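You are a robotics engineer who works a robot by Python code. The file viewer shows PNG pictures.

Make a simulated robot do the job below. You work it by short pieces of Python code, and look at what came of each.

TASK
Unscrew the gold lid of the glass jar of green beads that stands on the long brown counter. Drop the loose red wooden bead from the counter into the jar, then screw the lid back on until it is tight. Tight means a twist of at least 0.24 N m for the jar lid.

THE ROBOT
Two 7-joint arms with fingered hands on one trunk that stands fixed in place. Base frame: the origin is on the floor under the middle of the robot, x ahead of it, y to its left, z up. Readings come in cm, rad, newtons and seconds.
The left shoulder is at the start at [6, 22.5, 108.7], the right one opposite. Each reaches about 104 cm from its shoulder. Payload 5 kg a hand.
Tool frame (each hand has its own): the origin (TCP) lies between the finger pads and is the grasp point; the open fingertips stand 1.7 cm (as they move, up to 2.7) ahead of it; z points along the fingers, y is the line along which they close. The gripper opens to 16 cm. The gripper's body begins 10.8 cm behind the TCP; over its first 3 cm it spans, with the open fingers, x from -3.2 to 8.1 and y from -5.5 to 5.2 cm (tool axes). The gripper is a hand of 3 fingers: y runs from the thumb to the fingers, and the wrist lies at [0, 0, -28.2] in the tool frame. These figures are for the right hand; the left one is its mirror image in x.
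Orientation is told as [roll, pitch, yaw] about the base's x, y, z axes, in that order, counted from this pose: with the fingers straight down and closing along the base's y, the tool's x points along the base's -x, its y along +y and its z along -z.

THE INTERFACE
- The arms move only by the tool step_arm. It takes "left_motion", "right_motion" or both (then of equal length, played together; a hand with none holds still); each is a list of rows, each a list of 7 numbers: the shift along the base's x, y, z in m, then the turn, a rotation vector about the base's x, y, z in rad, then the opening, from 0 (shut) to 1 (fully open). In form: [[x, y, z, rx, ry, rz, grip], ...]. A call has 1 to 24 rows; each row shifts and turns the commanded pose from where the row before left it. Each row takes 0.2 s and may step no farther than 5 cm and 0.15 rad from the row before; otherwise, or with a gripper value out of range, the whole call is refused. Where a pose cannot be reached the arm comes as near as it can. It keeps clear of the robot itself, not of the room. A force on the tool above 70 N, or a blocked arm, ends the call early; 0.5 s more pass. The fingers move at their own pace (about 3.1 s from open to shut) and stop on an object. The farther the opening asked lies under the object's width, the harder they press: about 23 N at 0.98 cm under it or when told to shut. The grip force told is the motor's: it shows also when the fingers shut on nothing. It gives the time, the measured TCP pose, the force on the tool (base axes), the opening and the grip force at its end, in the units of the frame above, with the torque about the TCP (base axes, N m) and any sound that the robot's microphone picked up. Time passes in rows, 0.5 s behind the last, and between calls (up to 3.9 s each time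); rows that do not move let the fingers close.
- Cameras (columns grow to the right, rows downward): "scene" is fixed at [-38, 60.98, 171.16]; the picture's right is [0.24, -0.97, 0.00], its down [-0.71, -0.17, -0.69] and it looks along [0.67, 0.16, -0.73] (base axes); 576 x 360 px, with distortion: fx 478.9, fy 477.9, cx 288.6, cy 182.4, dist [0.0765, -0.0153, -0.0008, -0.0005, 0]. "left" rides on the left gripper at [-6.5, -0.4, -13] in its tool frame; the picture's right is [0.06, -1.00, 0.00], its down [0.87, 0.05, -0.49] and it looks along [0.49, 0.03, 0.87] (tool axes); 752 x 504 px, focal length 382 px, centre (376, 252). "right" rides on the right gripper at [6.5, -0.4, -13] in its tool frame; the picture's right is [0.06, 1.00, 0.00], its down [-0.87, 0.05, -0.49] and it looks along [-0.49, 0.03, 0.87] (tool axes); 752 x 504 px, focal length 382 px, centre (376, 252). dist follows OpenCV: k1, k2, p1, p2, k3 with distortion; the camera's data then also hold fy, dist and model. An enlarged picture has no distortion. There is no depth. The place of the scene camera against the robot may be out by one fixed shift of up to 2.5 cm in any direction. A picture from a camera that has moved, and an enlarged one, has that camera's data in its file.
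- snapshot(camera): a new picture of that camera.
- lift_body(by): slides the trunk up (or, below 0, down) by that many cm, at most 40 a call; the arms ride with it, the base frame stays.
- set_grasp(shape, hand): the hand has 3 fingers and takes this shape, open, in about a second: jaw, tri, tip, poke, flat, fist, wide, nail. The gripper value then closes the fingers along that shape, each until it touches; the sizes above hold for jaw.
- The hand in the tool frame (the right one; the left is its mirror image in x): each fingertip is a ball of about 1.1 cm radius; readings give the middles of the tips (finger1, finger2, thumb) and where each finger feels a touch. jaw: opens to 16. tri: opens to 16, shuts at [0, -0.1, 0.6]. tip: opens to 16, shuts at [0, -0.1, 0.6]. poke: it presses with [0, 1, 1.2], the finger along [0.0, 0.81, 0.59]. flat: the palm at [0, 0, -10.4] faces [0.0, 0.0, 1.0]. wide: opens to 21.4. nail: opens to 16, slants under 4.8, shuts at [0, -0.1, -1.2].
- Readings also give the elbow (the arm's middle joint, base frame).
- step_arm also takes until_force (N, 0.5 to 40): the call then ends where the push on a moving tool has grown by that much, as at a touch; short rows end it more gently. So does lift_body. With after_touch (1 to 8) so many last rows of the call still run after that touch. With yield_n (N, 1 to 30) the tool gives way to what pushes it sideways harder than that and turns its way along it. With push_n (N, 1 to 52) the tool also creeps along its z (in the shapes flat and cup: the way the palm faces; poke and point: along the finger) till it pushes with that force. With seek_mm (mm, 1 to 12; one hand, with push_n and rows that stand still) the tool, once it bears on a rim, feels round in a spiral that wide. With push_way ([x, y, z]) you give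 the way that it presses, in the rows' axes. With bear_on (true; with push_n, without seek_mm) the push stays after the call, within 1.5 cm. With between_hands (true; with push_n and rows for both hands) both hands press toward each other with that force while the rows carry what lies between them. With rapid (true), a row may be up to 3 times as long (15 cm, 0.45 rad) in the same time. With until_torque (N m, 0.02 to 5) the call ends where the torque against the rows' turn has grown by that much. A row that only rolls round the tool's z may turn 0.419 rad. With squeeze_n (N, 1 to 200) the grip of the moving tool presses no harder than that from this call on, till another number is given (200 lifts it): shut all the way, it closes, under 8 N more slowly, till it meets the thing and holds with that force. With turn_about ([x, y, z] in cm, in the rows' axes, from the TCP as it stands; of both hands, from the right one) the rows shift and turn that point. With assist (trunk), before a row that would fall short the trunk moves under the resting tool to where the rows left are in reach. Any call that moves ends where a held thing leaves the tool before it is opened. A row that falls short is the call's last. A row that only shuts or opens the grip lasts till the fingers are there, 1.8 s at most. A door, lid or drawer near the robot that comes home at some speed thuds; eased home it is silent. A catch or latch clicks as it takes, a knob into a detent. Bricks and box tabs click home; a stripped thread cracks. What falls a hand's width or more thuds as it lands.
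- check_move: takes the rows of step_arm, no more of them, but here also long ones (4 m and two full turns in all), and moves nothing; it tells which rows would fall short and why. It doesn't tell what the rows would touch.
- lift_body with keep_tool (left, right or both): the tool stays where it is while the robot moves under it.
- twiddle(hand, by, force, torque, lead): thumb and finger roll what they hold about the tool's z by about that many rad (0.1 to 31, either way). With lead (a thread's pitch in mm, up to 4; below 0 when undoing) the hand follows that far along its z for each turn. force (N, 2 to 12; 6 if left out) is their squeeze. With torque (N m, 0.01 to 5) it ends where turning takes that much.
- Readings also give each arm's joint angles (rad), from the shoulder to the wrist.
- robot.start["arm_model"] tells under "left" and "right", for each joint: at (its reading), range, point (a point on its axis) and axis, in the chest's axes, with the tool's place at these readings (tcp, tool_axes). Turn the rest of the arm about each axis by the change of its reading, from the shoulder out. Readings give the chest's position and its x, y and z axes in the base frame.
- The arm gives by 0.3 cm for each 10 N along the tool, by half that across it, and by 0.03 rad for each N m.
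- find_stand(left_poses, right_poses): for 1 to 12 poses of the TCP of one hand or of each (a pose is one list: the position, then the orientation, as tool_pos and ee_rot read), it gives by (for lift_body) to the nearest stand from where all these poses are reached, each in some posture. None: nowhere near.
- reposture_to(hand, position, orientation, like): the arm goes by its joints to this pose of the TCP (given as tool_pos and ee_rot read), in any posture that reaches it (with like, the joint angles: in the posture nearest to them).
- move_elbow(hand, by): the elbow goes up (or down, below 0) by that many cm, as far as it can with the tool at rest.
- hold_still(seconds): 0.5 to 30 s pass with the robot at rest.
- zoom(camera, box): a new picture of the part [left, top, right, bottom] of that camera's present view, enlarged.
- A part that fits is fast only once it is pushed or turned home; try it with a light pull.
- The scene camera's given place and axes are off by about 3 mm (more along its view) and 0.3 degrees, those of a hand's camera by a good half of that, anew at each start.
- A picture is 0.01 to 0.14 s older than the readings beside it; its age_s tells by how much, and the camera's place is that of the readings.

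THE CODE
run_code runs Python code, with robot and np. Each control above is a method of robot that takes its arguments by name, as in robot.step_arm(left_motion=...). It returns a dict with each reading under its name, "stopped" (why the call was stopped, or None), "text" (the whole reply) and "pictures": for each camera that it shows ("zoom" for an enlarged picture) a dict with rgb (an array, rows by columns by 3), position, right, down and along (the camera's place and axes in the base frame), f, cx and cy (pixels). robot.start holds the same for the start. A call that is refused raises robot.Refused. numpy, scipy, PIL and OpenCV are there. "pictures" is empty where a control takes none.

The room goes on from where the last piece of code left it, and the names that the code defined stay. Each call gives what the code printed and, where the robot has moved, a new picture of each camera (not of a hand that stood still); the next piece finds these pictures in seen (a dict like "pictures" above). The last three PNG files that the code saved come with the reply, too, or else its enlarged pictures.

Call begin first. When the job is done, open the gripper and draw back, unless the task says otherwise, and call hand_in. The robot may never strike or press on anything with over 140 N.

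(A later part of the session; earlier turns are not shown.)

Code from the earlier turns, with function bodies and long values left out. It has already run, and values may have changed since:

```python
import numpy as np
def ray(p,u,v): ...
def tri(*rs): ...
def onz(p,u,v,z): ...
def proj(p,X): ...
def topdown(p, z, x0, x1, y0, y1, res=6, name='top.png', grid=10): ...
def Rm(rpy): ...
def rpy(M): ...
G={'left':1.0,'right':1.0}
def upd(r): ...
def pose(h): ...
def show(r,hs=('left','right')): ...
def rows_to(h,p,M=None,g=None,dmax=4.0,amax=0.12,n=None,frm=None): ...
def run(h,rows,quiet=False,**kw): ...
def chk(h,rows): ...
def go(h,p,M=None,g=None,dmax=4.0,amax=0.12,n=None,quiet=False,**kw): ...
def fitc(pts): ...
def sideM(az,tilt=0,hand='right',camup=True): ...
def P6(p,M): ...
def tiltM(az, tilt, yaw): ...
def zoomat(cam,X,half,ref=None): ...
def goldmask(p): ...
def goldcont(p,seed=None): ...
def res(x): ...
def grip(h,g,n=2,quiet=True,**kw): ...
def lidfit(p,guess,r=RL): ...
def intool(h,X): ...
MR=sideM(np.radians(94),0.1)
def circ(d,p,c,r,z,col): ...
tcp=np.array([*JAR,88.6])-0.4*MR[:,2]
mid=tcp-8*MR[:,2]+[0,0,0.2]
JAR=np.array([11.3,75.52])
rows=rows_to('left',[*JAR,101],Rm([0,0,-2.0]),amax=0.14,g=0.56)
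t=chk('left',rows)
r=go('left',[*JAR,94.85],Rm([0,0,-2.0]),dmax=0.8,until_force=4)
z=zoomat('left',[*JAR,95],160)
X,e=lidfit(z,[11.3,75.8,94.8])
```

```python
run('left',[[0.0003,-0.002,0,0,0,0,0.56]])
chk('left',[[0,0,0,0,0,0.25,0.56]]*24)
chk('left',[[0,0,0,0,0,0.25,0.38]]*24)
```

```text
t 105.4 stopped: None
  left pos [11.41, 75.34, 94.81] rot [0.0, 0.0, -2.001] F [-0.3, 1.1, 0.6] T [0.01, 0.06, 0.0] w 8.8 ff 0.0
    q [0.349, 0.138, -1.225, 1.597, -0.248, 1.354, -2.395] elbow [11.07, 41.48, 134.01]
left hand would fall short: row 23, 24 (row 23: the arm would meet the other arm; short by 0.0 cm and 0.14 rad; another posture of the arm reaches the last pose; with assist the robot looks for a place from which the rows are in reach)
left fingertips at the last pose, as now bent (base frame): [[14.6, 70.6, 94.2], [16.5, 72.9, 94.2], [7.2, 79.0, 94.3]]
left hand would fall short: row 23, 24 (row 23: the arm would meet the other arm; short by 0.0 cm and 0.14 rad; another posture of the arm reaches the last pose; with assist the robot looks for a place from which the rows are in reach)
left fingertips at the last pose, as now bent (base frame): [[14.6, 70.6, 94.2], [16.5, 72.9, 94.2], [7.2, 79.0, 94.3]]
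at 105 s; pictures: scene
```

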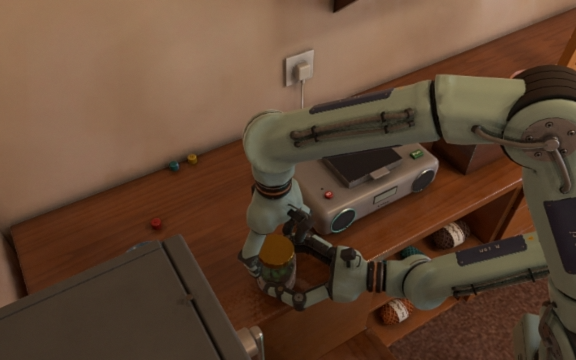

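```python
r=grip('left',0.0,n=4); show(r); print(r['left_touch'],r['left_mean force'],r['right_mean force'])
def brief(r):
    print('yaw',r['left_ee_rot'],'p',r['left_tool_pos'],'F',r.get('left_mean force',r['left_ft_force']),'T',r['left_torque'],'w',r['left_gripper_width'],'| R F',r.get('right_mean force',r['right_ft_force']),'T',r['right_torque'],r['stopped'])
for i in range(10):
    r=run('left',[[0,0,0,0,0,0.03,0]],quiet=True); brief(r)
    if abs(r['left_torque'][2])>1.3 or r['stopped']: break
print([l for l in r['text'].split('\n') if 'allow' in l or 'sound' in l])
```

```text
t 108.0 stopped: None
  left pos [11.39, 75.29, 94.8] rot [0.0, -0.001, -2.005] F [0.5, 1.0, -0.6] T [0.06, 0.01, -0.07] w 6.05 ff 23.3
    q [0.346, 0.136, -1.225, 1.599, -0.253, 1.354, -2.393] elbow [11.16, 41.51, 134.17]
  right pos [11.35, 75.21, 88.63] rot [0.022, 1.471, -1.481] F [-1.7, -1.0, 1.2] T [0.06, -0.07, 0.11] w 7.07 ff 22.8
    q [-1.213, 1.632, 0.517, 0.97, 2.677, 0.51, -2.04] elbow [18.12, 15.43, 106.22]
[[-1.26, 3.02, 0.52], [1.22, 3.15, 0.32], [-0.28, -3.57, 0.45]] [0.26, 0.34, 0.08] [-0.34, -0.43, 0.2]
yaw [-0.003, -0.001, -1.978] p [11.39, 75.35, 94.81] F [-0.3, 1.1, 0.0] T [0.03, 0.03, -0.32] w 6.03 | R F [0.2, -1.4, 2.4] T [0.02, -0.03, 0.35] None
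yaw [-0.001, -0.001, -1.954] p [11.27, 75.4, 94.74] F [1.2, 0.0, -0.1] T [-0.01, -0.01, -0.43] w 6.03 | R F [-1.3, -1.4, 1.0] T [0.0, -0.05, 0.42] None
yaw [-0.002, -0.001, -1.928] p [11.34, 75.28, 94.68] F [1.1, 1.2, 0.5] T [0.04, 0.04, -0.47] w 6.03 | R F [-0.1, -1.3, 2.6] T [0.04, -0.11, 0.45] None
yaw [-0.001, -0.004, -1.896] p [11.35, 75.33, 94.69] F [-0.6, 0.2, 0.1] T [0.0, 0.01, -0.44] w 6.03 | R F [-0.4, 0.7, 1.7] T [0.05, -0.07, 0.46] None
yaw [-0.004, -0.004, -1.866] p [11.38, 75.29, 94.7] F [0.2, 0.7, -0.6] T [0.01, 0.01, -0.43] w 6.03 | R F [0.2, -1.3, 2.0] T [0.05, -0.03, 0.43] None
yaw [-0.002, -0.003, -1.835] p [11.55, 75.41, 94.75] F [0.2, 1.1, -0.8] T [0.07, 0.1, -0.39] w 6.06 | R F [-0.1, -1.7, 3.2] T [0.02, -0.03, 0.4] None
yaw [-0.004, -0.003, -1.804] p [11.53, 75.45, 94.72] F [-0.2, 0.9, -0.3] T [-0.01, 0.01, -0.41] w 6.06 | R F [-0.1, -0.3, 0.9] T [0.05, -0.01, 0.43] None
yaw [-0.002, -0.004, -1.776] p [11.38, 75.38, 94.79] F [-0.8, 0.7, 0.2] T [-0.05, 0.03, -0.35] w 6.06 | R F [0.5, -0.1, 0.5] T [0.0, -0.03, 0.34] None
yaw [-0.006, -0.004, -1.742] p [11.41, 75.38, 94.82] F [-0.6, 0.1, 0.2] T [0.0, 0.03, -0.3] w 6.06 | R F [1.1, 0.0, 0.9] T [0.04, 0.06, 0.35] None
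yaw [-0.005, -0.003, -1.712] p [11.4, 75.37, 94.82] F [-1.2, 0.0, -0.3] T [0.01, 0.12, -0.29] w 6.06 | R F [0.9, -0.5, 1.9] T [0.03, -0.05, 0.27] None
["left joints allow a turn about the tool's z of: [0.873, -0.873]"]
at 113 s; pictures: scene, left
```

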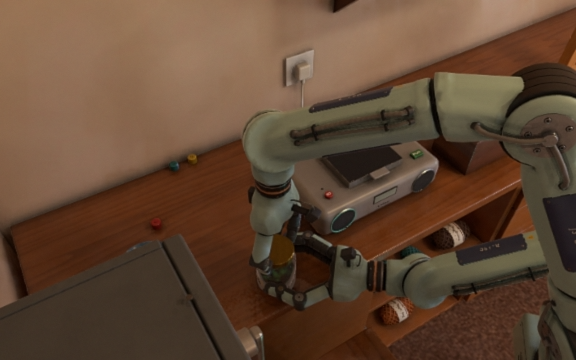

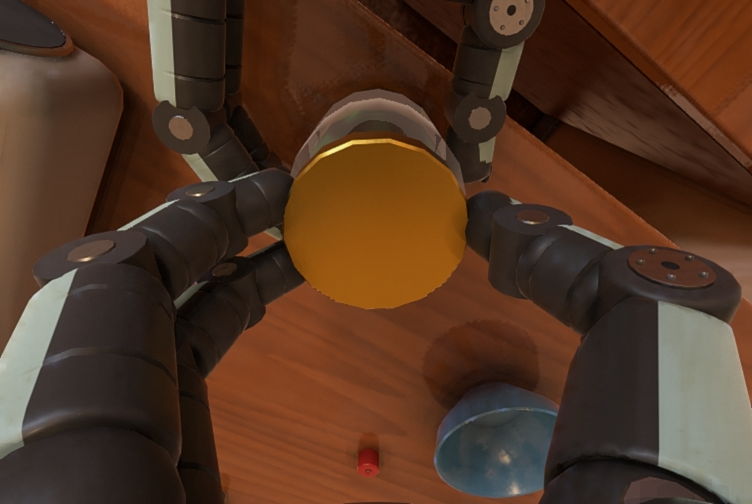

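```python
def turn(da,n,pitch=0.3,still=3,**kw):
    rows=[[0,0,pitch/100*da/(2*np.pi),0,0,da,0]]*n+[[0,0,0,0,0,0,0]]*still
    return run('left',rows,quiet=True,**kw)
for i in range(4):
    r=turn(0.1,4); brief(r)
    F=np.array(r.get('left_mean force',r['left_ft_force']))
    if r['stopped'] or np.linalg.norm(F)>6: break
print([l for l in r['text'].split('\n') if 'allow' in l or 'sound' in l], r['left_elbow'])
robot.snapshot(camera='right');
zoomat('right',[*JAR,94],110);
```

```text
yaw [-0.004, 0.0, -1.3] p [11.36, 75.23, 94.92] F [-1.28, 1.05, -0.92] T [0.0, 0.0, -0.06] w 6.0 | R F [1.37, -1.08, 2.64] T [0.09, 0.06, 0.03] None
yaw [-0.003, -0.001, -0.902] p [11.33, 75.28, 94.89] F [-1.17, 1.02, -0.39] T [0.02, 0.02, 0.0] w 6.0 | R F [1.41, -0.94, 1.99] T [0.06, 0.07, 0.03] None
yaw [-0.003, -0.001, -0.504] p [11.35, 75.26, 94.9] F [-1.58, 1.04, -0.2] T [0.01, -0.01, -0.04] w 6.0 | R F [1.3, -1.14, 1.3] T [0.04, 0.14, 0.03] None
yaw [0.0, 0.004, -0.099] p [11.33, 75.23, 94.91] F [-2.04, 1.64, 0.21] T [0.07, -0.01, -0.04] w 6.0 | R F [2.57, -1.01, 0.84] T [0.02, 0.15, 0.06] None
["left joints allow a turn about the tool's z of: [2.618, 0.0]"] [15.77, 41.56, 132.87]
at 119 s; pictures: scene, right, left, 182_zoom.png
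```

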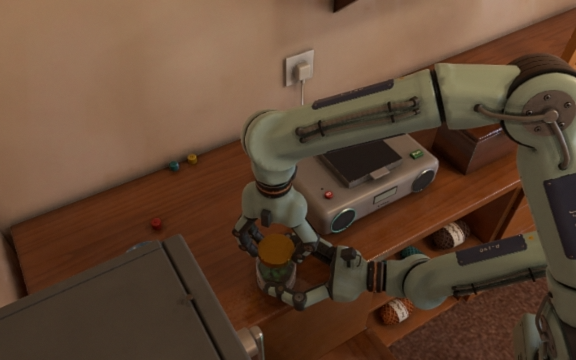

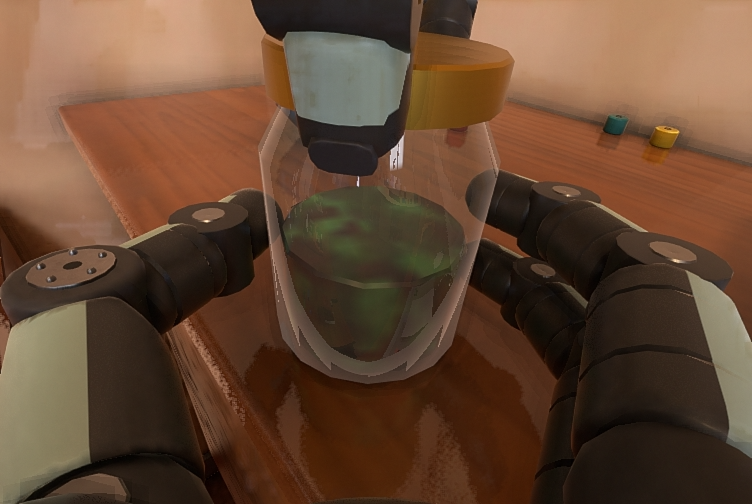

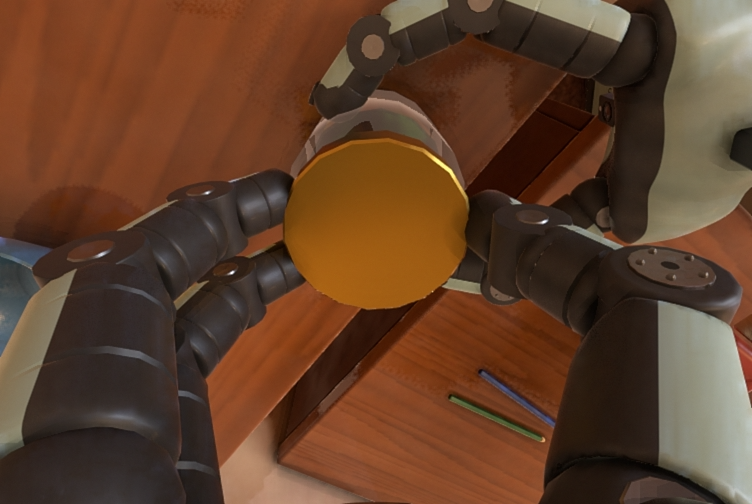

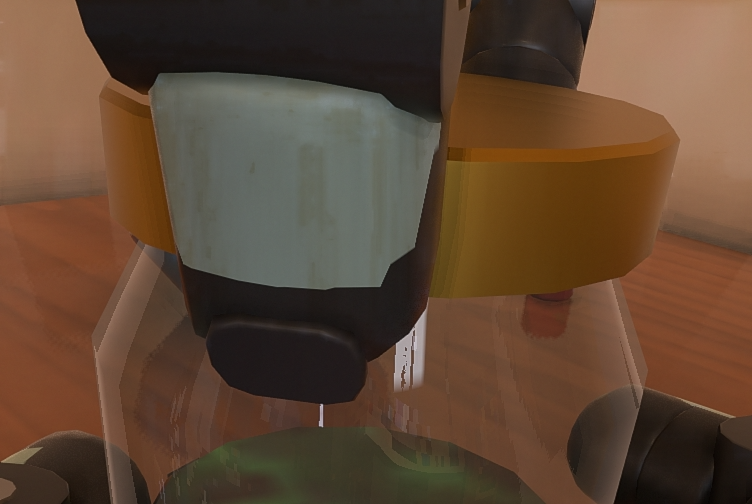

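```python
run('left',[[-0.0003,0.0003,0,0,0,0,0]],quiet=True)
for i in range(7):
    r=turn(0.1,4,pitch=0.4); brief(r)
    F=np.array(r.get('left_mean force',r['left_ft_force']))
    if r['stopped'] or np.linalg.norm(F)>6: break
print([l for l in r['text'].split('\n') if 'allow' in l or 'sound' in l], r['left_elbow'],r['left_joint angles'])
robot.snapshot(camera='right');
zoomat('right',[*JAR,94],110);
```

```text
yaw [-0.002, 0.004, 0.297] p [11.44, 75.51, 94.87] F [-2.05, 0.84, 0.29] T [0.11, -0.03, 0.0] w 6.0 | R F [1.78, -0.73, 1.05] T [0.02, 0.12, 0.07] None
yaw [-0.003, 0.005, 0.702] p [11.2, 75.47, 95.08] F [-2.74, -0.43, -4.04] T [0.02, -0.02, -0.03] w 5.97 | R F [2.75, 0.01, 1.32] T [0.0, 0.2, 0.03] None
yaw [-0.001, 0.006, 1.098] p [11.16, 75.46, 95.11] F [-1.7, -0.56, -5.01] T [0.01, -0.01, -0.03] w 5.97 | R F [1.84, 0.64, 1.83] T [-0.02, 0.1, 0.05] None
yaw [-0.002, 0.004, 1.499] p [11.3, 75.52, 95.08] F [-1.82, -2.16, -2.67] T [-0.01, 0.04, -0.04] w 5.96 | R F [1.55, 1.28, 1.92] T [-0.05, 0.1, 0.04] None
yaw [0.003, 0.001, 1.899] p [11.28, 75.49, 95.12] F [-0.38, -1.21, -4.18] T [-0.01, 0.02, -0.05] w 5.96 | R F [0.97, 0.66, 1.78] T [-0.02, 0.02, 0.04] None
yaw [0.001, 0.003, 2.295] p [11.42, 75.39, 94.96] F [-1.21, -0.95, -3.95] T [0.0, 0.07, 0.0] w 5.94 | R F [1.4, 0.95, 1.25] T [-0.02, 0.05, 0.02] None
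yaw [-0.002, 0.001, 2.697] p [11.38, 75.47, 95.11] F [0.16, -1.01, -0.36] T [0.01, 0.04, -0.01] w 5.94 | R F [0.02, 0.64, 0.35] T [-0.01, 0.02, 0.01] None
["left joints allow a turn about the tool's z of: [5.411, 0.0]"] [16.22, 41.37, 132.9] [0.206, 0.278, -1.524, 1.588, -0.065, 1.415, 2.114]
at 131 s; pictures: scene, left, 194_zoom.png
```

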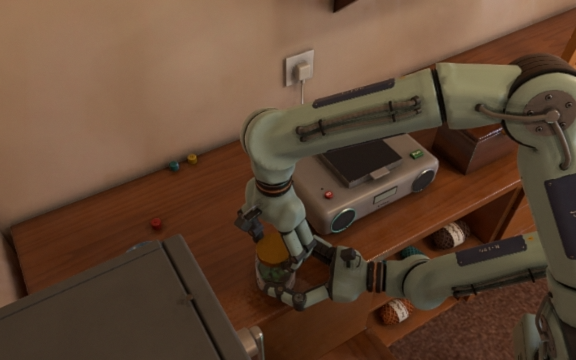

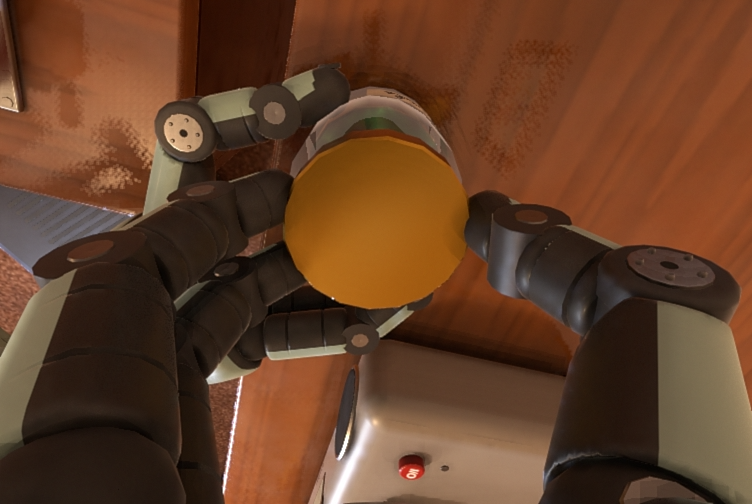

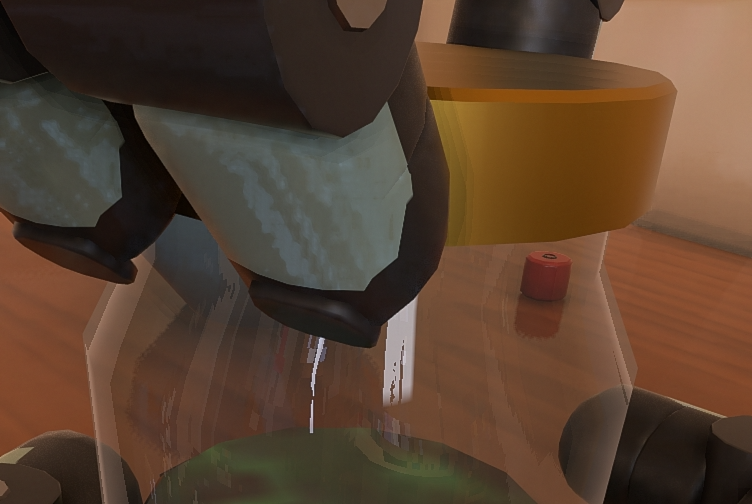

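```python
OFFPOSE=pose('left')
r=run('left',[[0,0,0.001,0,0,0,0]]*6+[[0,0,0,0,0,0,0]]*3,until_force=4,quiet=True); brief(r)
if not r['stopped'] and abs(r['left_mean force'][2])<2:
    r=run('left',[[0,0,0.003,0,0,0,0]]*10+[[0,0,0,0,0,0,0]]*3,until_force=4,quiet=True); brief(r)
robot.snapshot(camera='right');
ZN=zoomat('right',[*JAR,95],110)
```

```text
yaw [-0.002, 0.002, 2.697] p [11.48, 75.57, 95.69] F [-0.23, -0.57, -0.24] T [0.0, 0.01, -0.01] w 5.94 | R F [-0.09, 0.35, 0.26] T [-0.02, -0.02, -0.01] None
yaw [-0.002, 0.002, 2.697] p [11.31, 75.39, 98.76] F [0.23, -0.02, 0.06] T [0.01, -0.02, -0.02] w 5.97 | R F [-0.47, -0.04, -0.05] T [0.01, -0.02, 0.01] None
at 136 s; pictures: scene, left, 200_zoom.png
```

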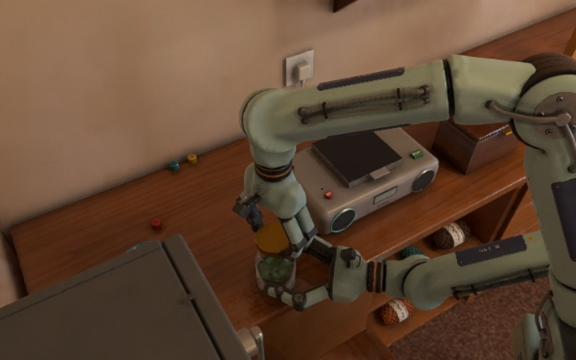

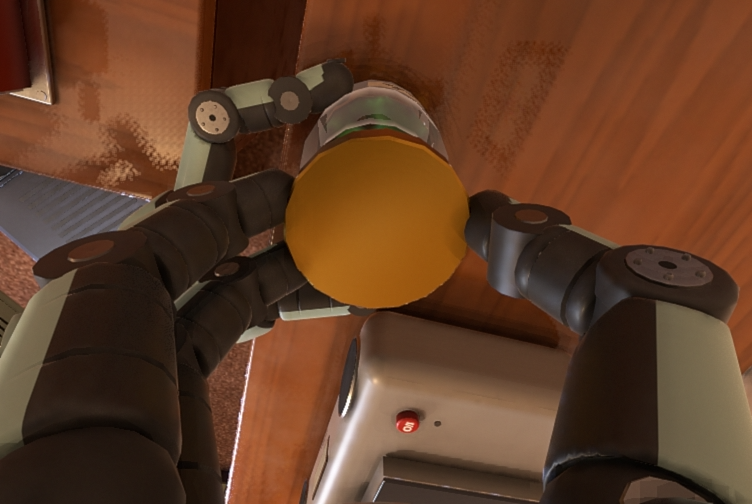

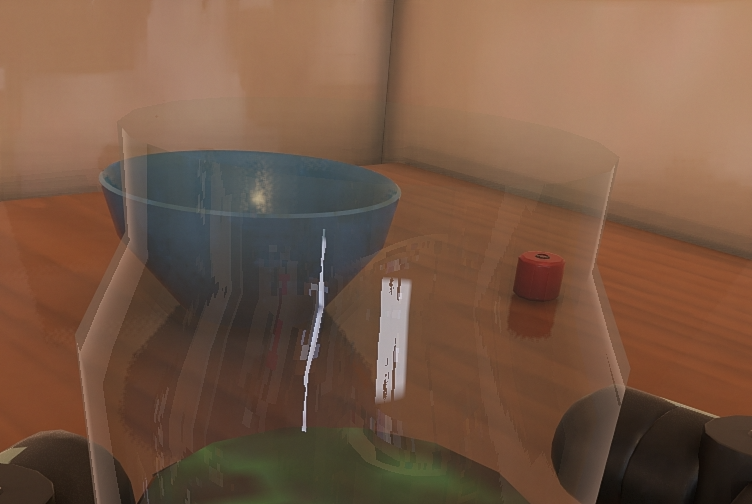

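```python
ML=Rm([0,0,2.7])
LIDP=np.array([24.,89.])
a=np.array([11.3,75.5,102.]); b=np.array([*LIDP,102.]); c=np.array([*LIDP,87.6])
rows=rows_to('left',a,ML,dmax=2)+rows_to('left',b,ML,frm=(a,ML),dmax=2.5)+rows_to('left',c,ML,frm=(b,ML),dmax=2)
t=chk('left',rows)
if 'every row' in t:
    r=run('left',rows,until_force=6)
    if not r['stopped']:
        r=run('left',[[0,0,-0.001,0,0,0,0]]*24,until_force=2.5)
        r=upd(robot.hold_still(seconds=0.8)); print(r['left_tool_pos'],r.get('left_mean force'),r['left_touch'])
zoomat('scene',[*LIDP,87],40);
```

```text
every row is in reach
left fingertips at the last pose, as now bent (base frame): [[21.1, 86.2, 87.0], [23.9, 85.0, 87.0], [26.0, 93.0, 87.0]]
t 155.2 stopped: None
  left pos [23.98, 88.92, 87.53] rot [0.002, -0.003, 2.704] F [-0.2, 0.6, 0.0] T [0.02, 0.02, 0.0] w 5.97 ff 23.1
    q [1.391, 0.564, 0.257, 0.935, -0.745, 1.592, 2.63] elbow [11.19, 55.97, 120.32]
t 159.7 stopped: stopped in row 20 (left hand): the force on the tool changed by as much as was asked; the commanded pose now lies on the row's line, as far along as the tool got
  left pos [24.06, 88.97, 85.86] rot [0.002, -0.003, 2.704] F [-0.5, 0.1, 1.1] T [-0.05, 0.0, 0.0] w 5.97 ff 22.9
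    q [1.391, 0.579, 0.253, 0.953, -0.728, 1.55, 2.651] elbow [11.49, 56.45, 119.79]
[24.06, 88.97, 85.86] [-0.01, -0.52, 1.2] [[-1.32, 2.93, 0.5], [1.16, 3.06, 0.59], [-0.2, -3.56, 0.43]]
at 160 s; pictures: scene, left, 207_zoom.png
```

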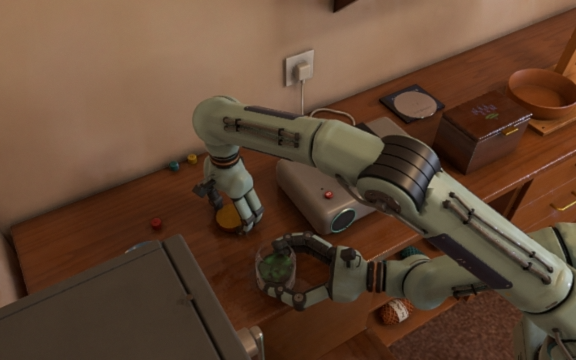

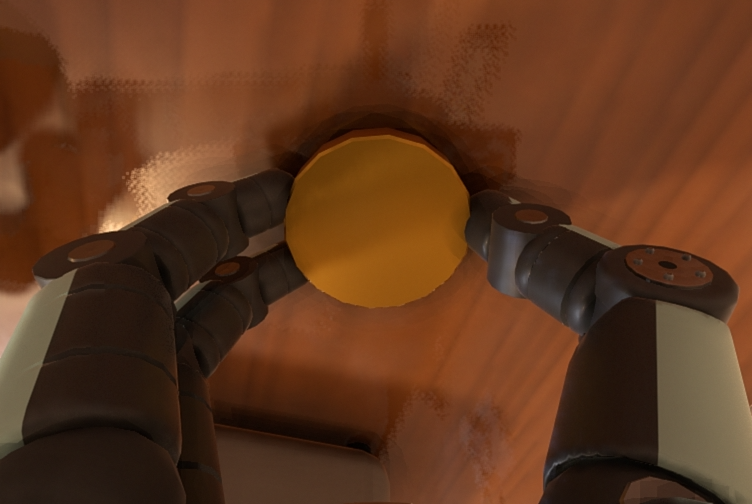

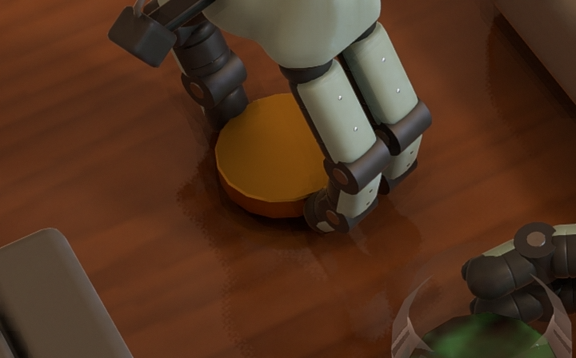

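```python
run('left',[[0,0,0.0008,0,0,0,0]],quiet=True)
r=grip('left',0.54,n=3,quiet=False)
z=zoomat('left',[*LIDP,85.4],160)
X,e=lidfit(z,[*LIDP,85.4]); print(X,e,intool('left',X))
r=go('left',[*LIDP,93],ML,dmax=2)
z=zoomat('left',[*LIDP,85.4],100)
X,e=lidfit(z,[*LIDP,85.4]); print(X,e)
LIDX=X.copy()
```

```text
t 162.6 stopped: None
  left pos [24.02, 89.01, 85.91] rot [0.002, -0.003, 2.704] F [0.3, 0.2, -0.5] T [-0.02, -0.01, -0.01] w 8.6 ff 0.1
    q [1.393, 0.576, 0.253, 0.958, -0.728, 1.548, 2.651] elbow [11.3, 56.35, 120.17]
[24.107 89.232 85.217] 0.015 [-0.013 -0.239  0.692]
t 164.0 stopped: None
  left pos [24.15, 88.93, 92.88] rot [-0.001, -0.002, 2.696] F [-0.4, -0.1, 1.3] T [-0.03, -0.03, 0.02] w 8.6 ff 0.0
    q [1.347, 0.541, 0.206, 0.82, -0.782, 1.759, 2.524] elbow [11.91, 55.61, 121.05]
[23.933 89.28  85.074] 0.013
at 164 s; pictures: scene, left, 212_zoom.png, 215_zoom.png
```

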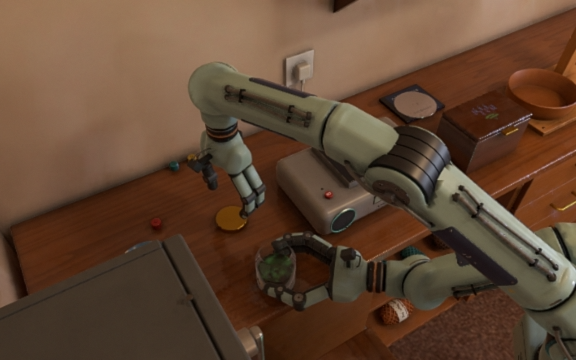

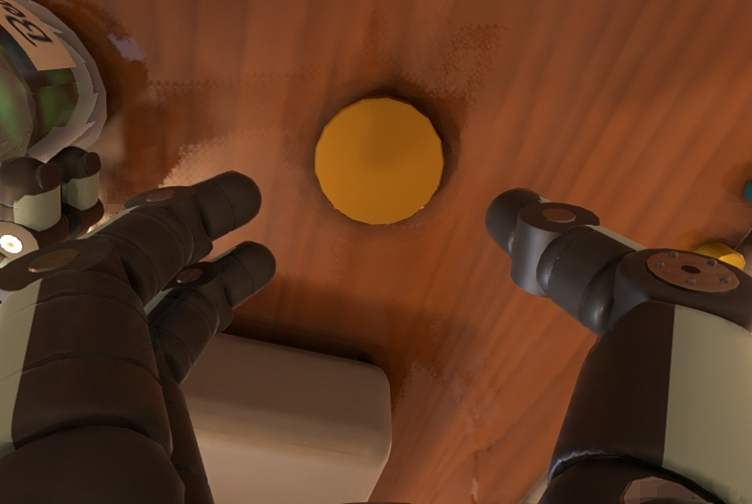

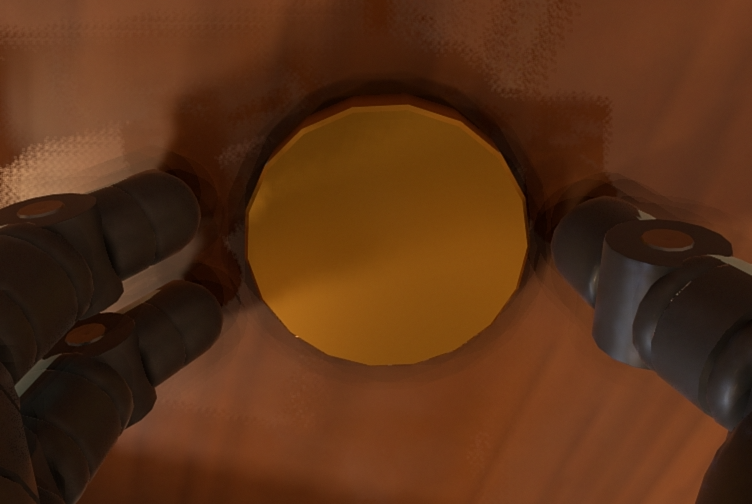

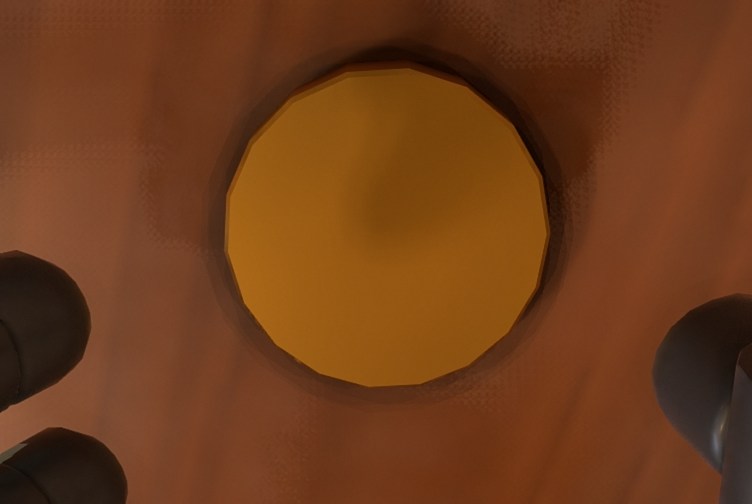

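```python
r=go('left',[24,89,99],Rm([0,0,1.9]),dmax=2,quiet=True)
upd(robot.set_grasp(shape='tip',hand='left')); G['left']=1.0
for g in (0.3,0.12):
    r=grip('left',g); print(g,r['left_gripper_width'],r['left_fingertips'],r['left_finger_force'])
BEAD=np.array([18.5,105.1,85.2])
for az in (60,70,80):
  for tl in (0.35,0.42,0.5):
    a=np.radians(az); M=tiltM(a,tl,a)
    tcp=BEAD-0.6*M[:,2]
    p1=tcp+[0,-3,7]
    rows=rows_to('left',p1,M,n=1)+rows_to('left',tcp,M,n=1,frm=(p1,M))
    print(az,tl,np.round(M[:,1],2),robot.check_move(left_motion=[[float(x) for x in r_] for r_ in rows])['text'].split('\n')[0][:170])
```

```text
0.3 4.99 [[-1.54, 3.28, 0.66], [1.52, 3.27, 0.64], [-0.01, -3.82, 0.41]] 0.1
0.12 1.78 [[-1.49, 1.63, 0.53], [1.49, 1.56, 0.46], [-0.04, -1.53, 0.22]] 0.1
60 0.35 [-0.87  0.5   0.  ] every row is in reach
60 0.42 [-0.87  0.5   0.  ] every row is in reach
60 0.5 [-0.87  0.5   0.  ] every row is in reach
70 0.35 [-0.94  0.34 -0.  ] every row is in reach
70 0.42 [-0.94  0.34 -0.  ] every row is in reach
70 0.5 [-0.94  0.34 -0.  ] every row is in reach
80 0.35 [-0.98  0.17  0.  ] every row is in reach
80 0.42 [-0.98  0.17  0.  ] every row is in reach
80 0.5 [-0.98  0.17  0.  ] every row is in reach
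at 171 s; pictures: scene, left
```

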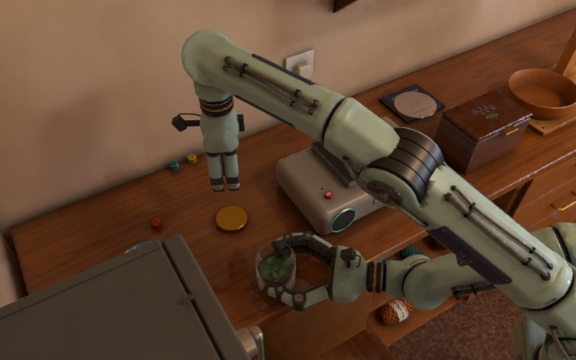

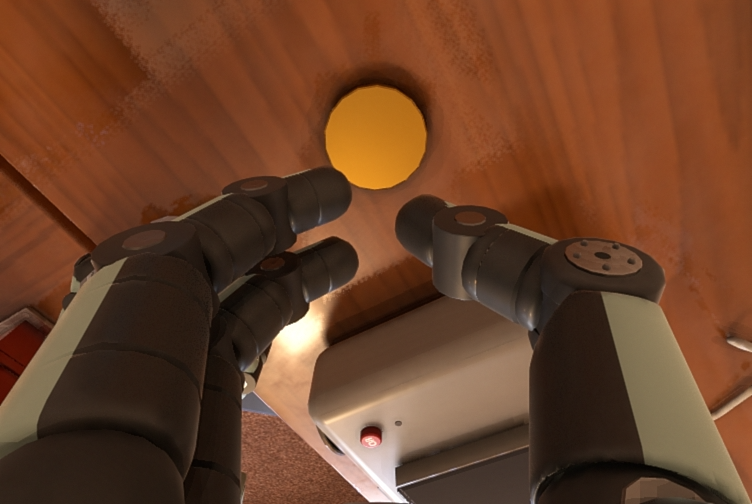

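```python
for tl in (0.2,0.25,0.3,0.33,0.36):
    M=tiltM(np.radians(81),tl,np.radians(60))
    tcp=BEAD+[0,0,0.4]-0.5*M[:,2]
    p1=tcp+[0,-5,6]
    rows=rows_to('left',p1,M,n=1)+rows_to('left',tcp,M,n=1,frm=(p1,M))
    print(tl,robot.check_move(left_motion=[[float(x) for x in r_] for r_ in rows])['text'].split('\n')[0][:220])
MB=tiltM(np.radians(81),0.35,np.radians(60))
hov=BEAD-10*MB[:,2]
rows=rows_to('left',hov,MB,g=0.3,dmax=2.5)
t=chk('left',rows)
if 'every row' in t:
    r=run('left',rows); print(r['chest position'],r['right_tool_pos'],r['right_ft_force'])
    upd(robot.hold_still(seconds=0.5))
    ZB1=zoomat('left',BEAD,45)
    ZB2=zoomat('right',BEAD,42)
```

```text
0.2 left hand would fall short: row 2 (row 2: the arm is stretched; short by 7.4 cm and 0.0 rad; no clear posture reaches the last pose from here; it does with the tool turned by [0.506, 0.122, 0.035] rad about the base axes
0.25 left hand would fall short: row 2 (row 2: the arm is stretched; short by 3.9 cm and 0.0 rad; no clear posture reaches the last pose from here; it does with the tool turned by [0.506, 0.122, 0.052] rad about the base axes
0.3 left hand would fall short: row 2 (row 2: the arm is stretched; short by 1.0 cm and 0.0 rad; the last pose is in reach with the trunk moved by 5.0 cm; with assist the robot looks for a place from which the rows are in re
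0.33 every row is in reach
0.36 every row is in reach
every row is in reach
left fingertips at the last pose, as now bent (base frame): [[17.3, 103.9, 94.8], [15.8, 101.5, 93.9], [19.4, 101.1, 94.1]]
t 172.9 stopped: None
  left pos [18.03, 101.82, 94.59] rot [0.133, -0.321, 1.025] F [0.3, -0.1, 0.2] T [-0.01, 0.02, -0.01] w 4.77 ff 0.1
    q [1.552, 0.634, 0.445, 0.649, -0.836, 1.438, 0.925] elbow [8.3, 57.75, 117.96]
[0.05, 0.01, 98.71] [11.34, 75.12, 88.6] [-0.1, -0.3, 0.2]
at 173 s; pictures: scene, left, 240_zoom.png, 242_zoom.png
```

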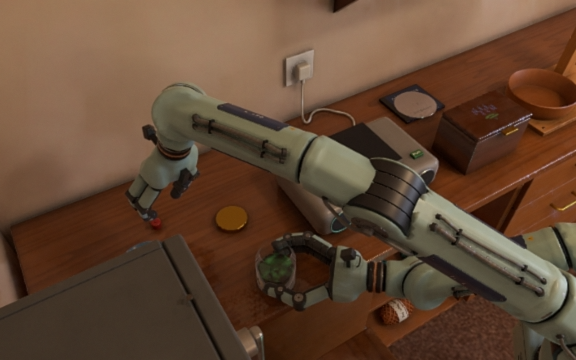

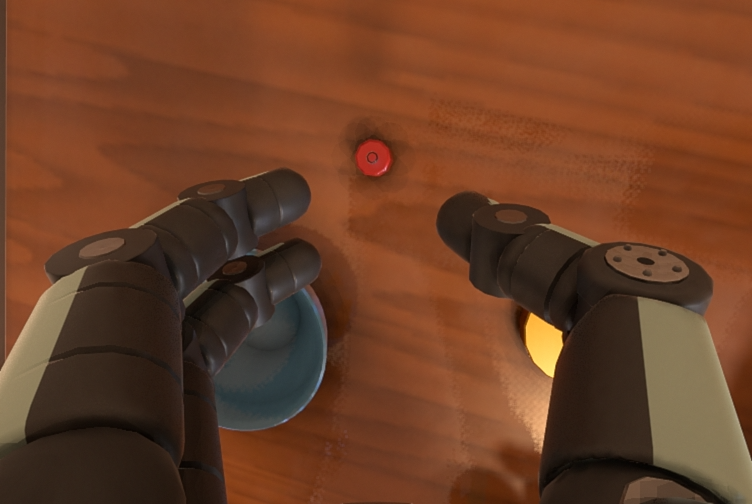

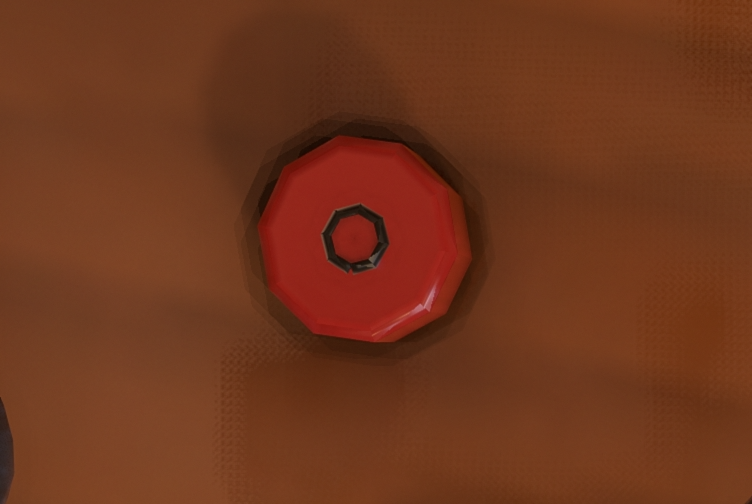

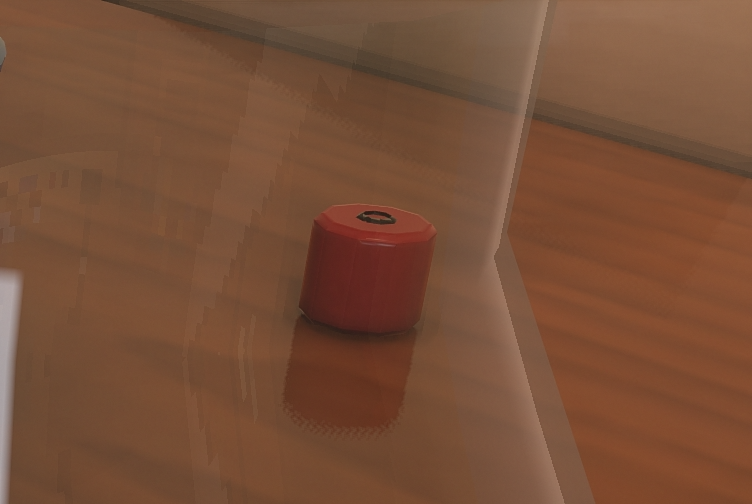

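```python
print(tri(ray(ZB1,355,239),ray(ZB2,376,218)))
Bt=onz(ZB1,355,239,85.85); print(Bt, np.linalg.norm(onz(ZB1,259,235,85.7)-onz(ZB1,453,245,85.7)))
o,d=ray(ZB2,362,316); t=np.linalg.norm(Bt[:2]-o[:2])/np.linalg.norm(d[:2]); print('bottom',o+t*d)
o,d=ray(ZB2,376,218); t=np.linalg.norm(Bt[:2]-o[:2])/np.linalg.norm(d[:2]); print('top',o+t*d)
# bead centre should sit at tool (0, +0.05, 0.5)
c=np.array([*Bt[:2],85.65])
tcp=c-MB@np.array([0,0.05,0.5])
print(tcp,[ (tcp+MB@np.array(v)).round(2) for v in ([-1.5,1.65,.55],[1.5,1.65,.55],[0,-2.1,.35])])
r=go('left',tcp+[0,0,2.5]-1.0*MB[:,2],MB,g=0.25,dmax=1.5)
r=go('left',tcp+[0,0,0.6],MB,g=0.25,dmax=0.6,until_force=3)
print(r['left_fingertips'],r.get('left_touch'))
ZB3=zoomat('left',c,110)
ZB4=zoomat('right',BEAD+[0,0,1.5],60)
```

```text
(array([ 18.402, 105.348,  85.76 ]), [0.03, 0.03])
[ 18.438 105.332  85.85 ] 2.1051559818699217
bottom [ 18.445 105.331  84.04 ]
top [ 18.375 105.342  85.766]
[ 18.454 105.139  86.114] [array([ 17.79, 107.33,  86.28]), array([ 16.31, 104.9 ,  85.32]), array([ 20.3 , 104.25,  85.53])]
t 174.7 stopped: None
  left pos [18.28, 104.81, 89.44] rot [0.132, -0.322, 1.019] F [0.0, 0.0, 0.0] T [0.01, 0.0, -0.03] w 3.86 ff 0.1
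    q [1.491, 0.813, 0.405, 0.414, -0.859, 1.489, 0.848] elbow [10.08, 60.64, 111.45]
t 176.2 stopped: None
  left pos [18.3, 105.07, 86.67] rot [0.127, -0.329, 1.027] F [-0.1, -0.3, 1.4] T [0.0, -0.01, -0.02] w 3.83 ff 0.1
    q [1.51, 0.819, 0.415, 0.485, -0.829, 1.391, 0.908] elbow [9.63, 60.56, 110.87]
[[-1.51, 3.04, 0.73], [1.51, 3.08, 0.72], [-0.01, -3.25, 0.51]] None
at 176 s; pictures: scene, left, 247_zoom.png, 249_zoom.png
```

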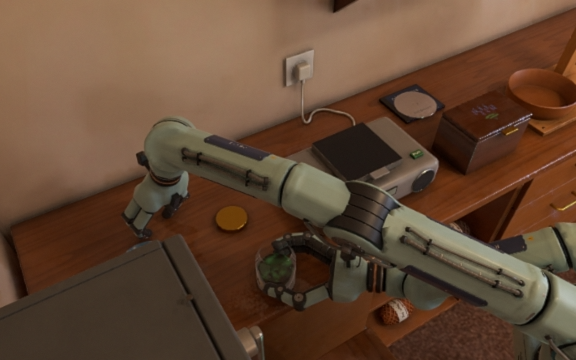

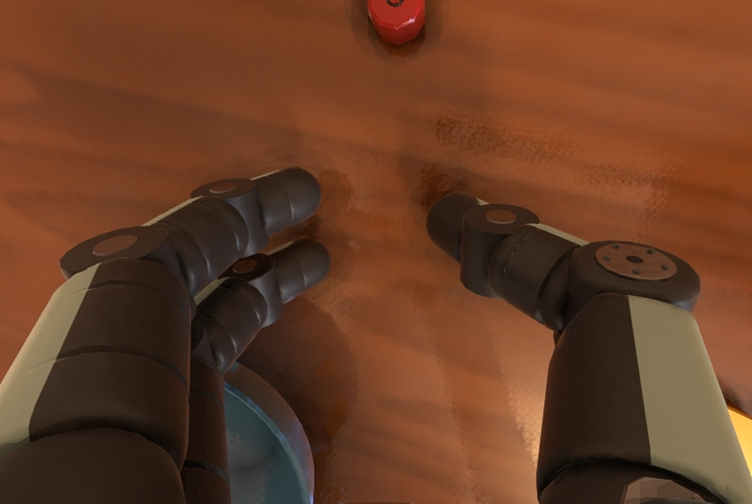

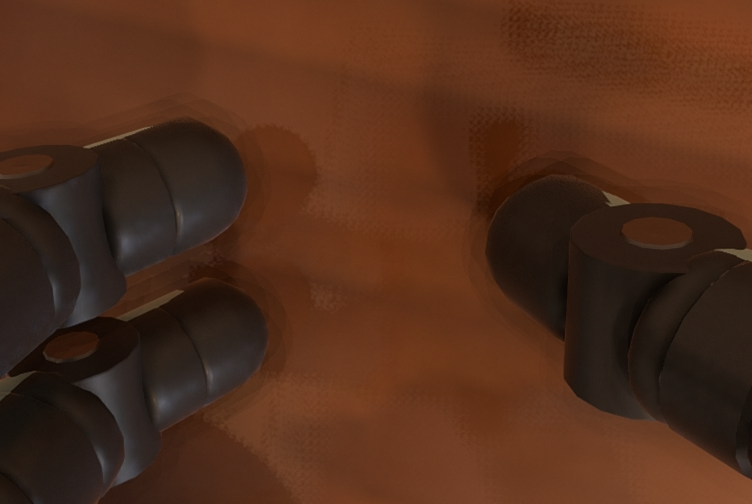

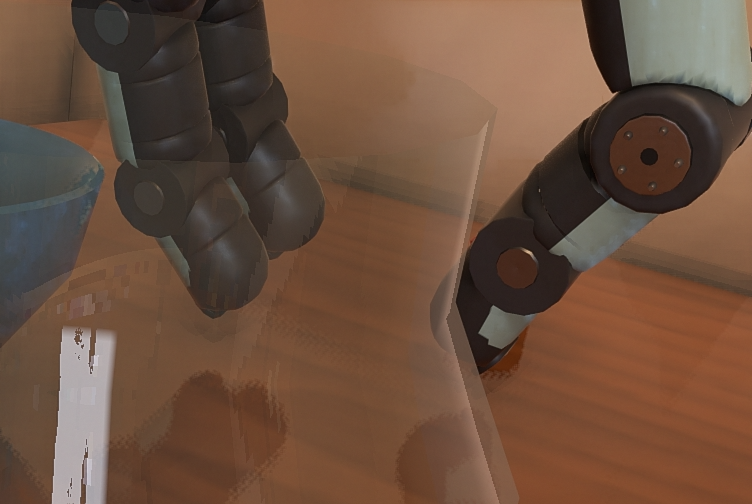

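```python
print([l for l in r['text'].split('\n') if 'sound' in l or 'touch' in l or 'heard' in l])
VB=seen['left']
Bn=onz(VB,396,2,85.8); print('rough',Bn)
r=go('left',hov,MB,g=0.25,dmax=1.5,until_force=5)
upd(robot.hold_still(seconds=1.0))
ZB1=zoomat('left',Bn,60)
ZB2=zoomat('right',Bn,42)
```

```text
['right_touch: [[1.44, 3.63, 0.64], [-1.43, 3.7, 0.54], [0.02, -3.92, 0.6]]']
rough [ 23.289 111.862  85.8  ]
t 180.0 stopped: None
  left pos [18.16, 101.66, 94.83] rot [0.13, -0.329, 1.027] F [-0.1, 0.2, -0.1] T [0.01, -0.01, 0.0] w 3.83 ff 0.0
    q [1.567, 0.628, 0.468, 0.667, -0.838, 1.421, 0.937] elbow [7.97, 57.68, 118.23]
at 181 s; pictures: scene, left, 254_zoom.png, 256_zoom.png
```

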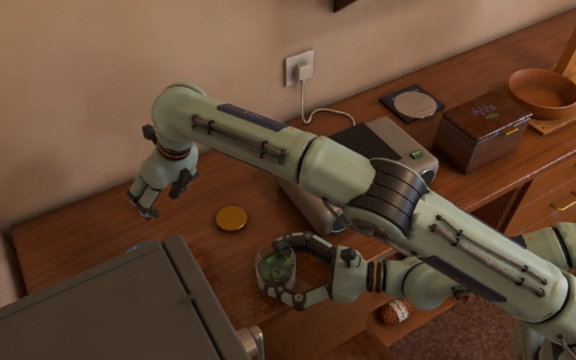

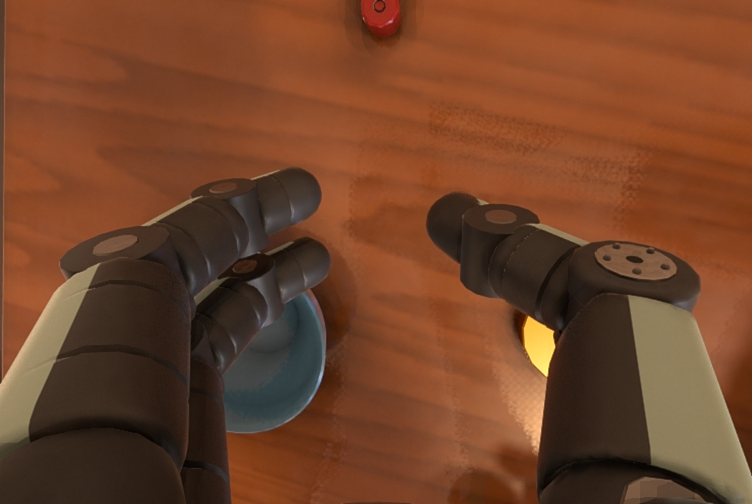

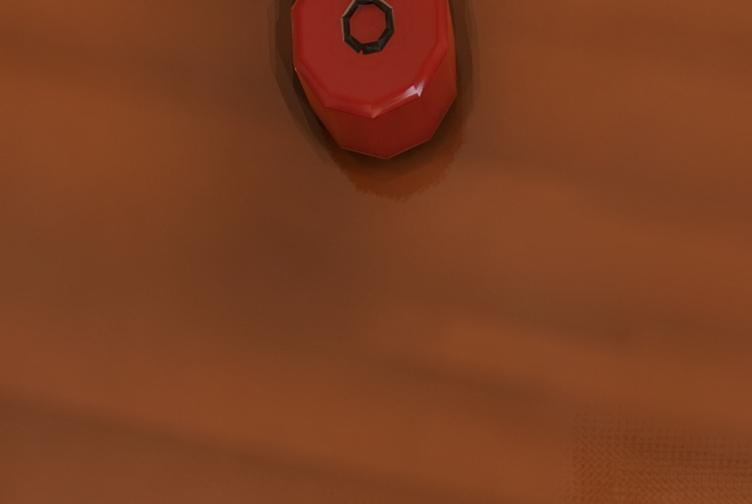

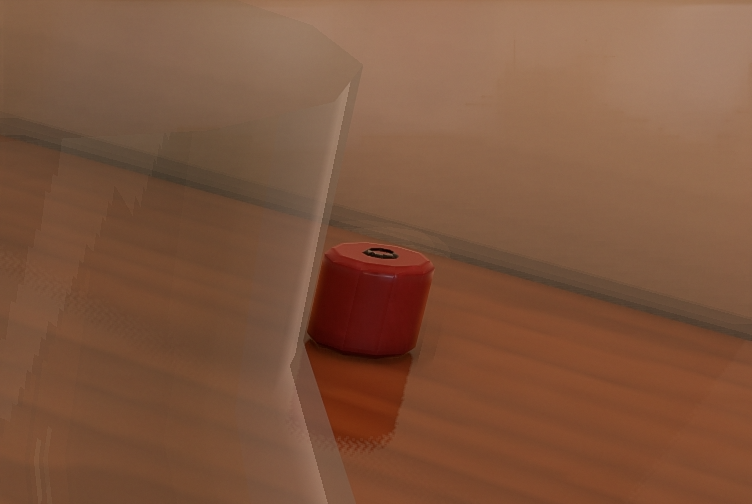

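```python
Bt,e=tri(ray(ZB1,368,27),ray(ZB2,380,253)); print(Bt,e)
from scipy.optimize import brentq
Lv=np.array([1.5,4.0,0.2]); AZ=np.radians(79)
def pinchM(tl):
    yaw=brentq(lambda y:(tiltM(AZ,tl,y)@Lv)[2],AZ-1.0,AZ+0.3); return tiltM(AZ,tl,yaw),yaw
CT=np.array([0.75,0.0,0.5])
for tl in (0.6,0.64,0.68,0.72,0.76):
    M,yaw=pinchM(tl); tcp=np.array([*Bt[:2],85.3])-M@CT
    p1=tcp-9*M[:,2]
    rows=rows_to('left',p1,M,n=1)+rows_to('left',tcp+[0,0,2],M,n=1,frm=(p1,M))+[[0,0,-0.02,0,0,0,0.25]]
    print(tl,round(np.degrees(yaw)),tcp,robot.check_move(left_motion=[[float(x) for x in r_] for r_ in rows])['text'].split('\n')[0][:120])
MB,_=pinchM(0.72); tcp=np.array([*Bt[:2],85.3])-MB@CT
hov=tcp-8*MB[:,2]+[0,0,1]
r=go('left',hov,MB,g=0.25,dmax=1.5,amax=0.06,until_force=5)
upd(robot.hold_still(seconds=0.8))
ZB1=zoomat('left',Bt,60)
ZB2=zoomat('right',Bt,42)
```

```text
[ 23.273 112.096  85.783] [0.02, 0.02]
0.6 55 [ 23.632 112.312  86.098] left hand would fall short: row 2, 3 (row 2: the arm would meet the other arm; short by 1.9 cm and 0.0 rad; no clear pos
0.64 55 [ 23.622 112.283  86.11 ] every row is in reach
0.68 55 [ 23.613 112.253  86.12 ] every row is in reach
0.72 55 [ 23.604 112.222  86.129] every row is in reach
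0.76 56 [ 23.595 112.191  86.137] every row is in reach
t 184.3 stopped: None
  left pos [22.59, 107.04, 93.11] rot [0.336, -0.647, 0.855] F [0.5, 0.8, 0.0] T [0.0, 0.01, 0.01] w 3.83 ff 0.1
    q [1.6, 0.548, 0.473, 1.042, -0.791, 0.677, 1.342] elbow [6.91, 56.23, 121.29]
at 185 s; pictures: scene, left, 266_zoom.png, 268_zoom.png
```

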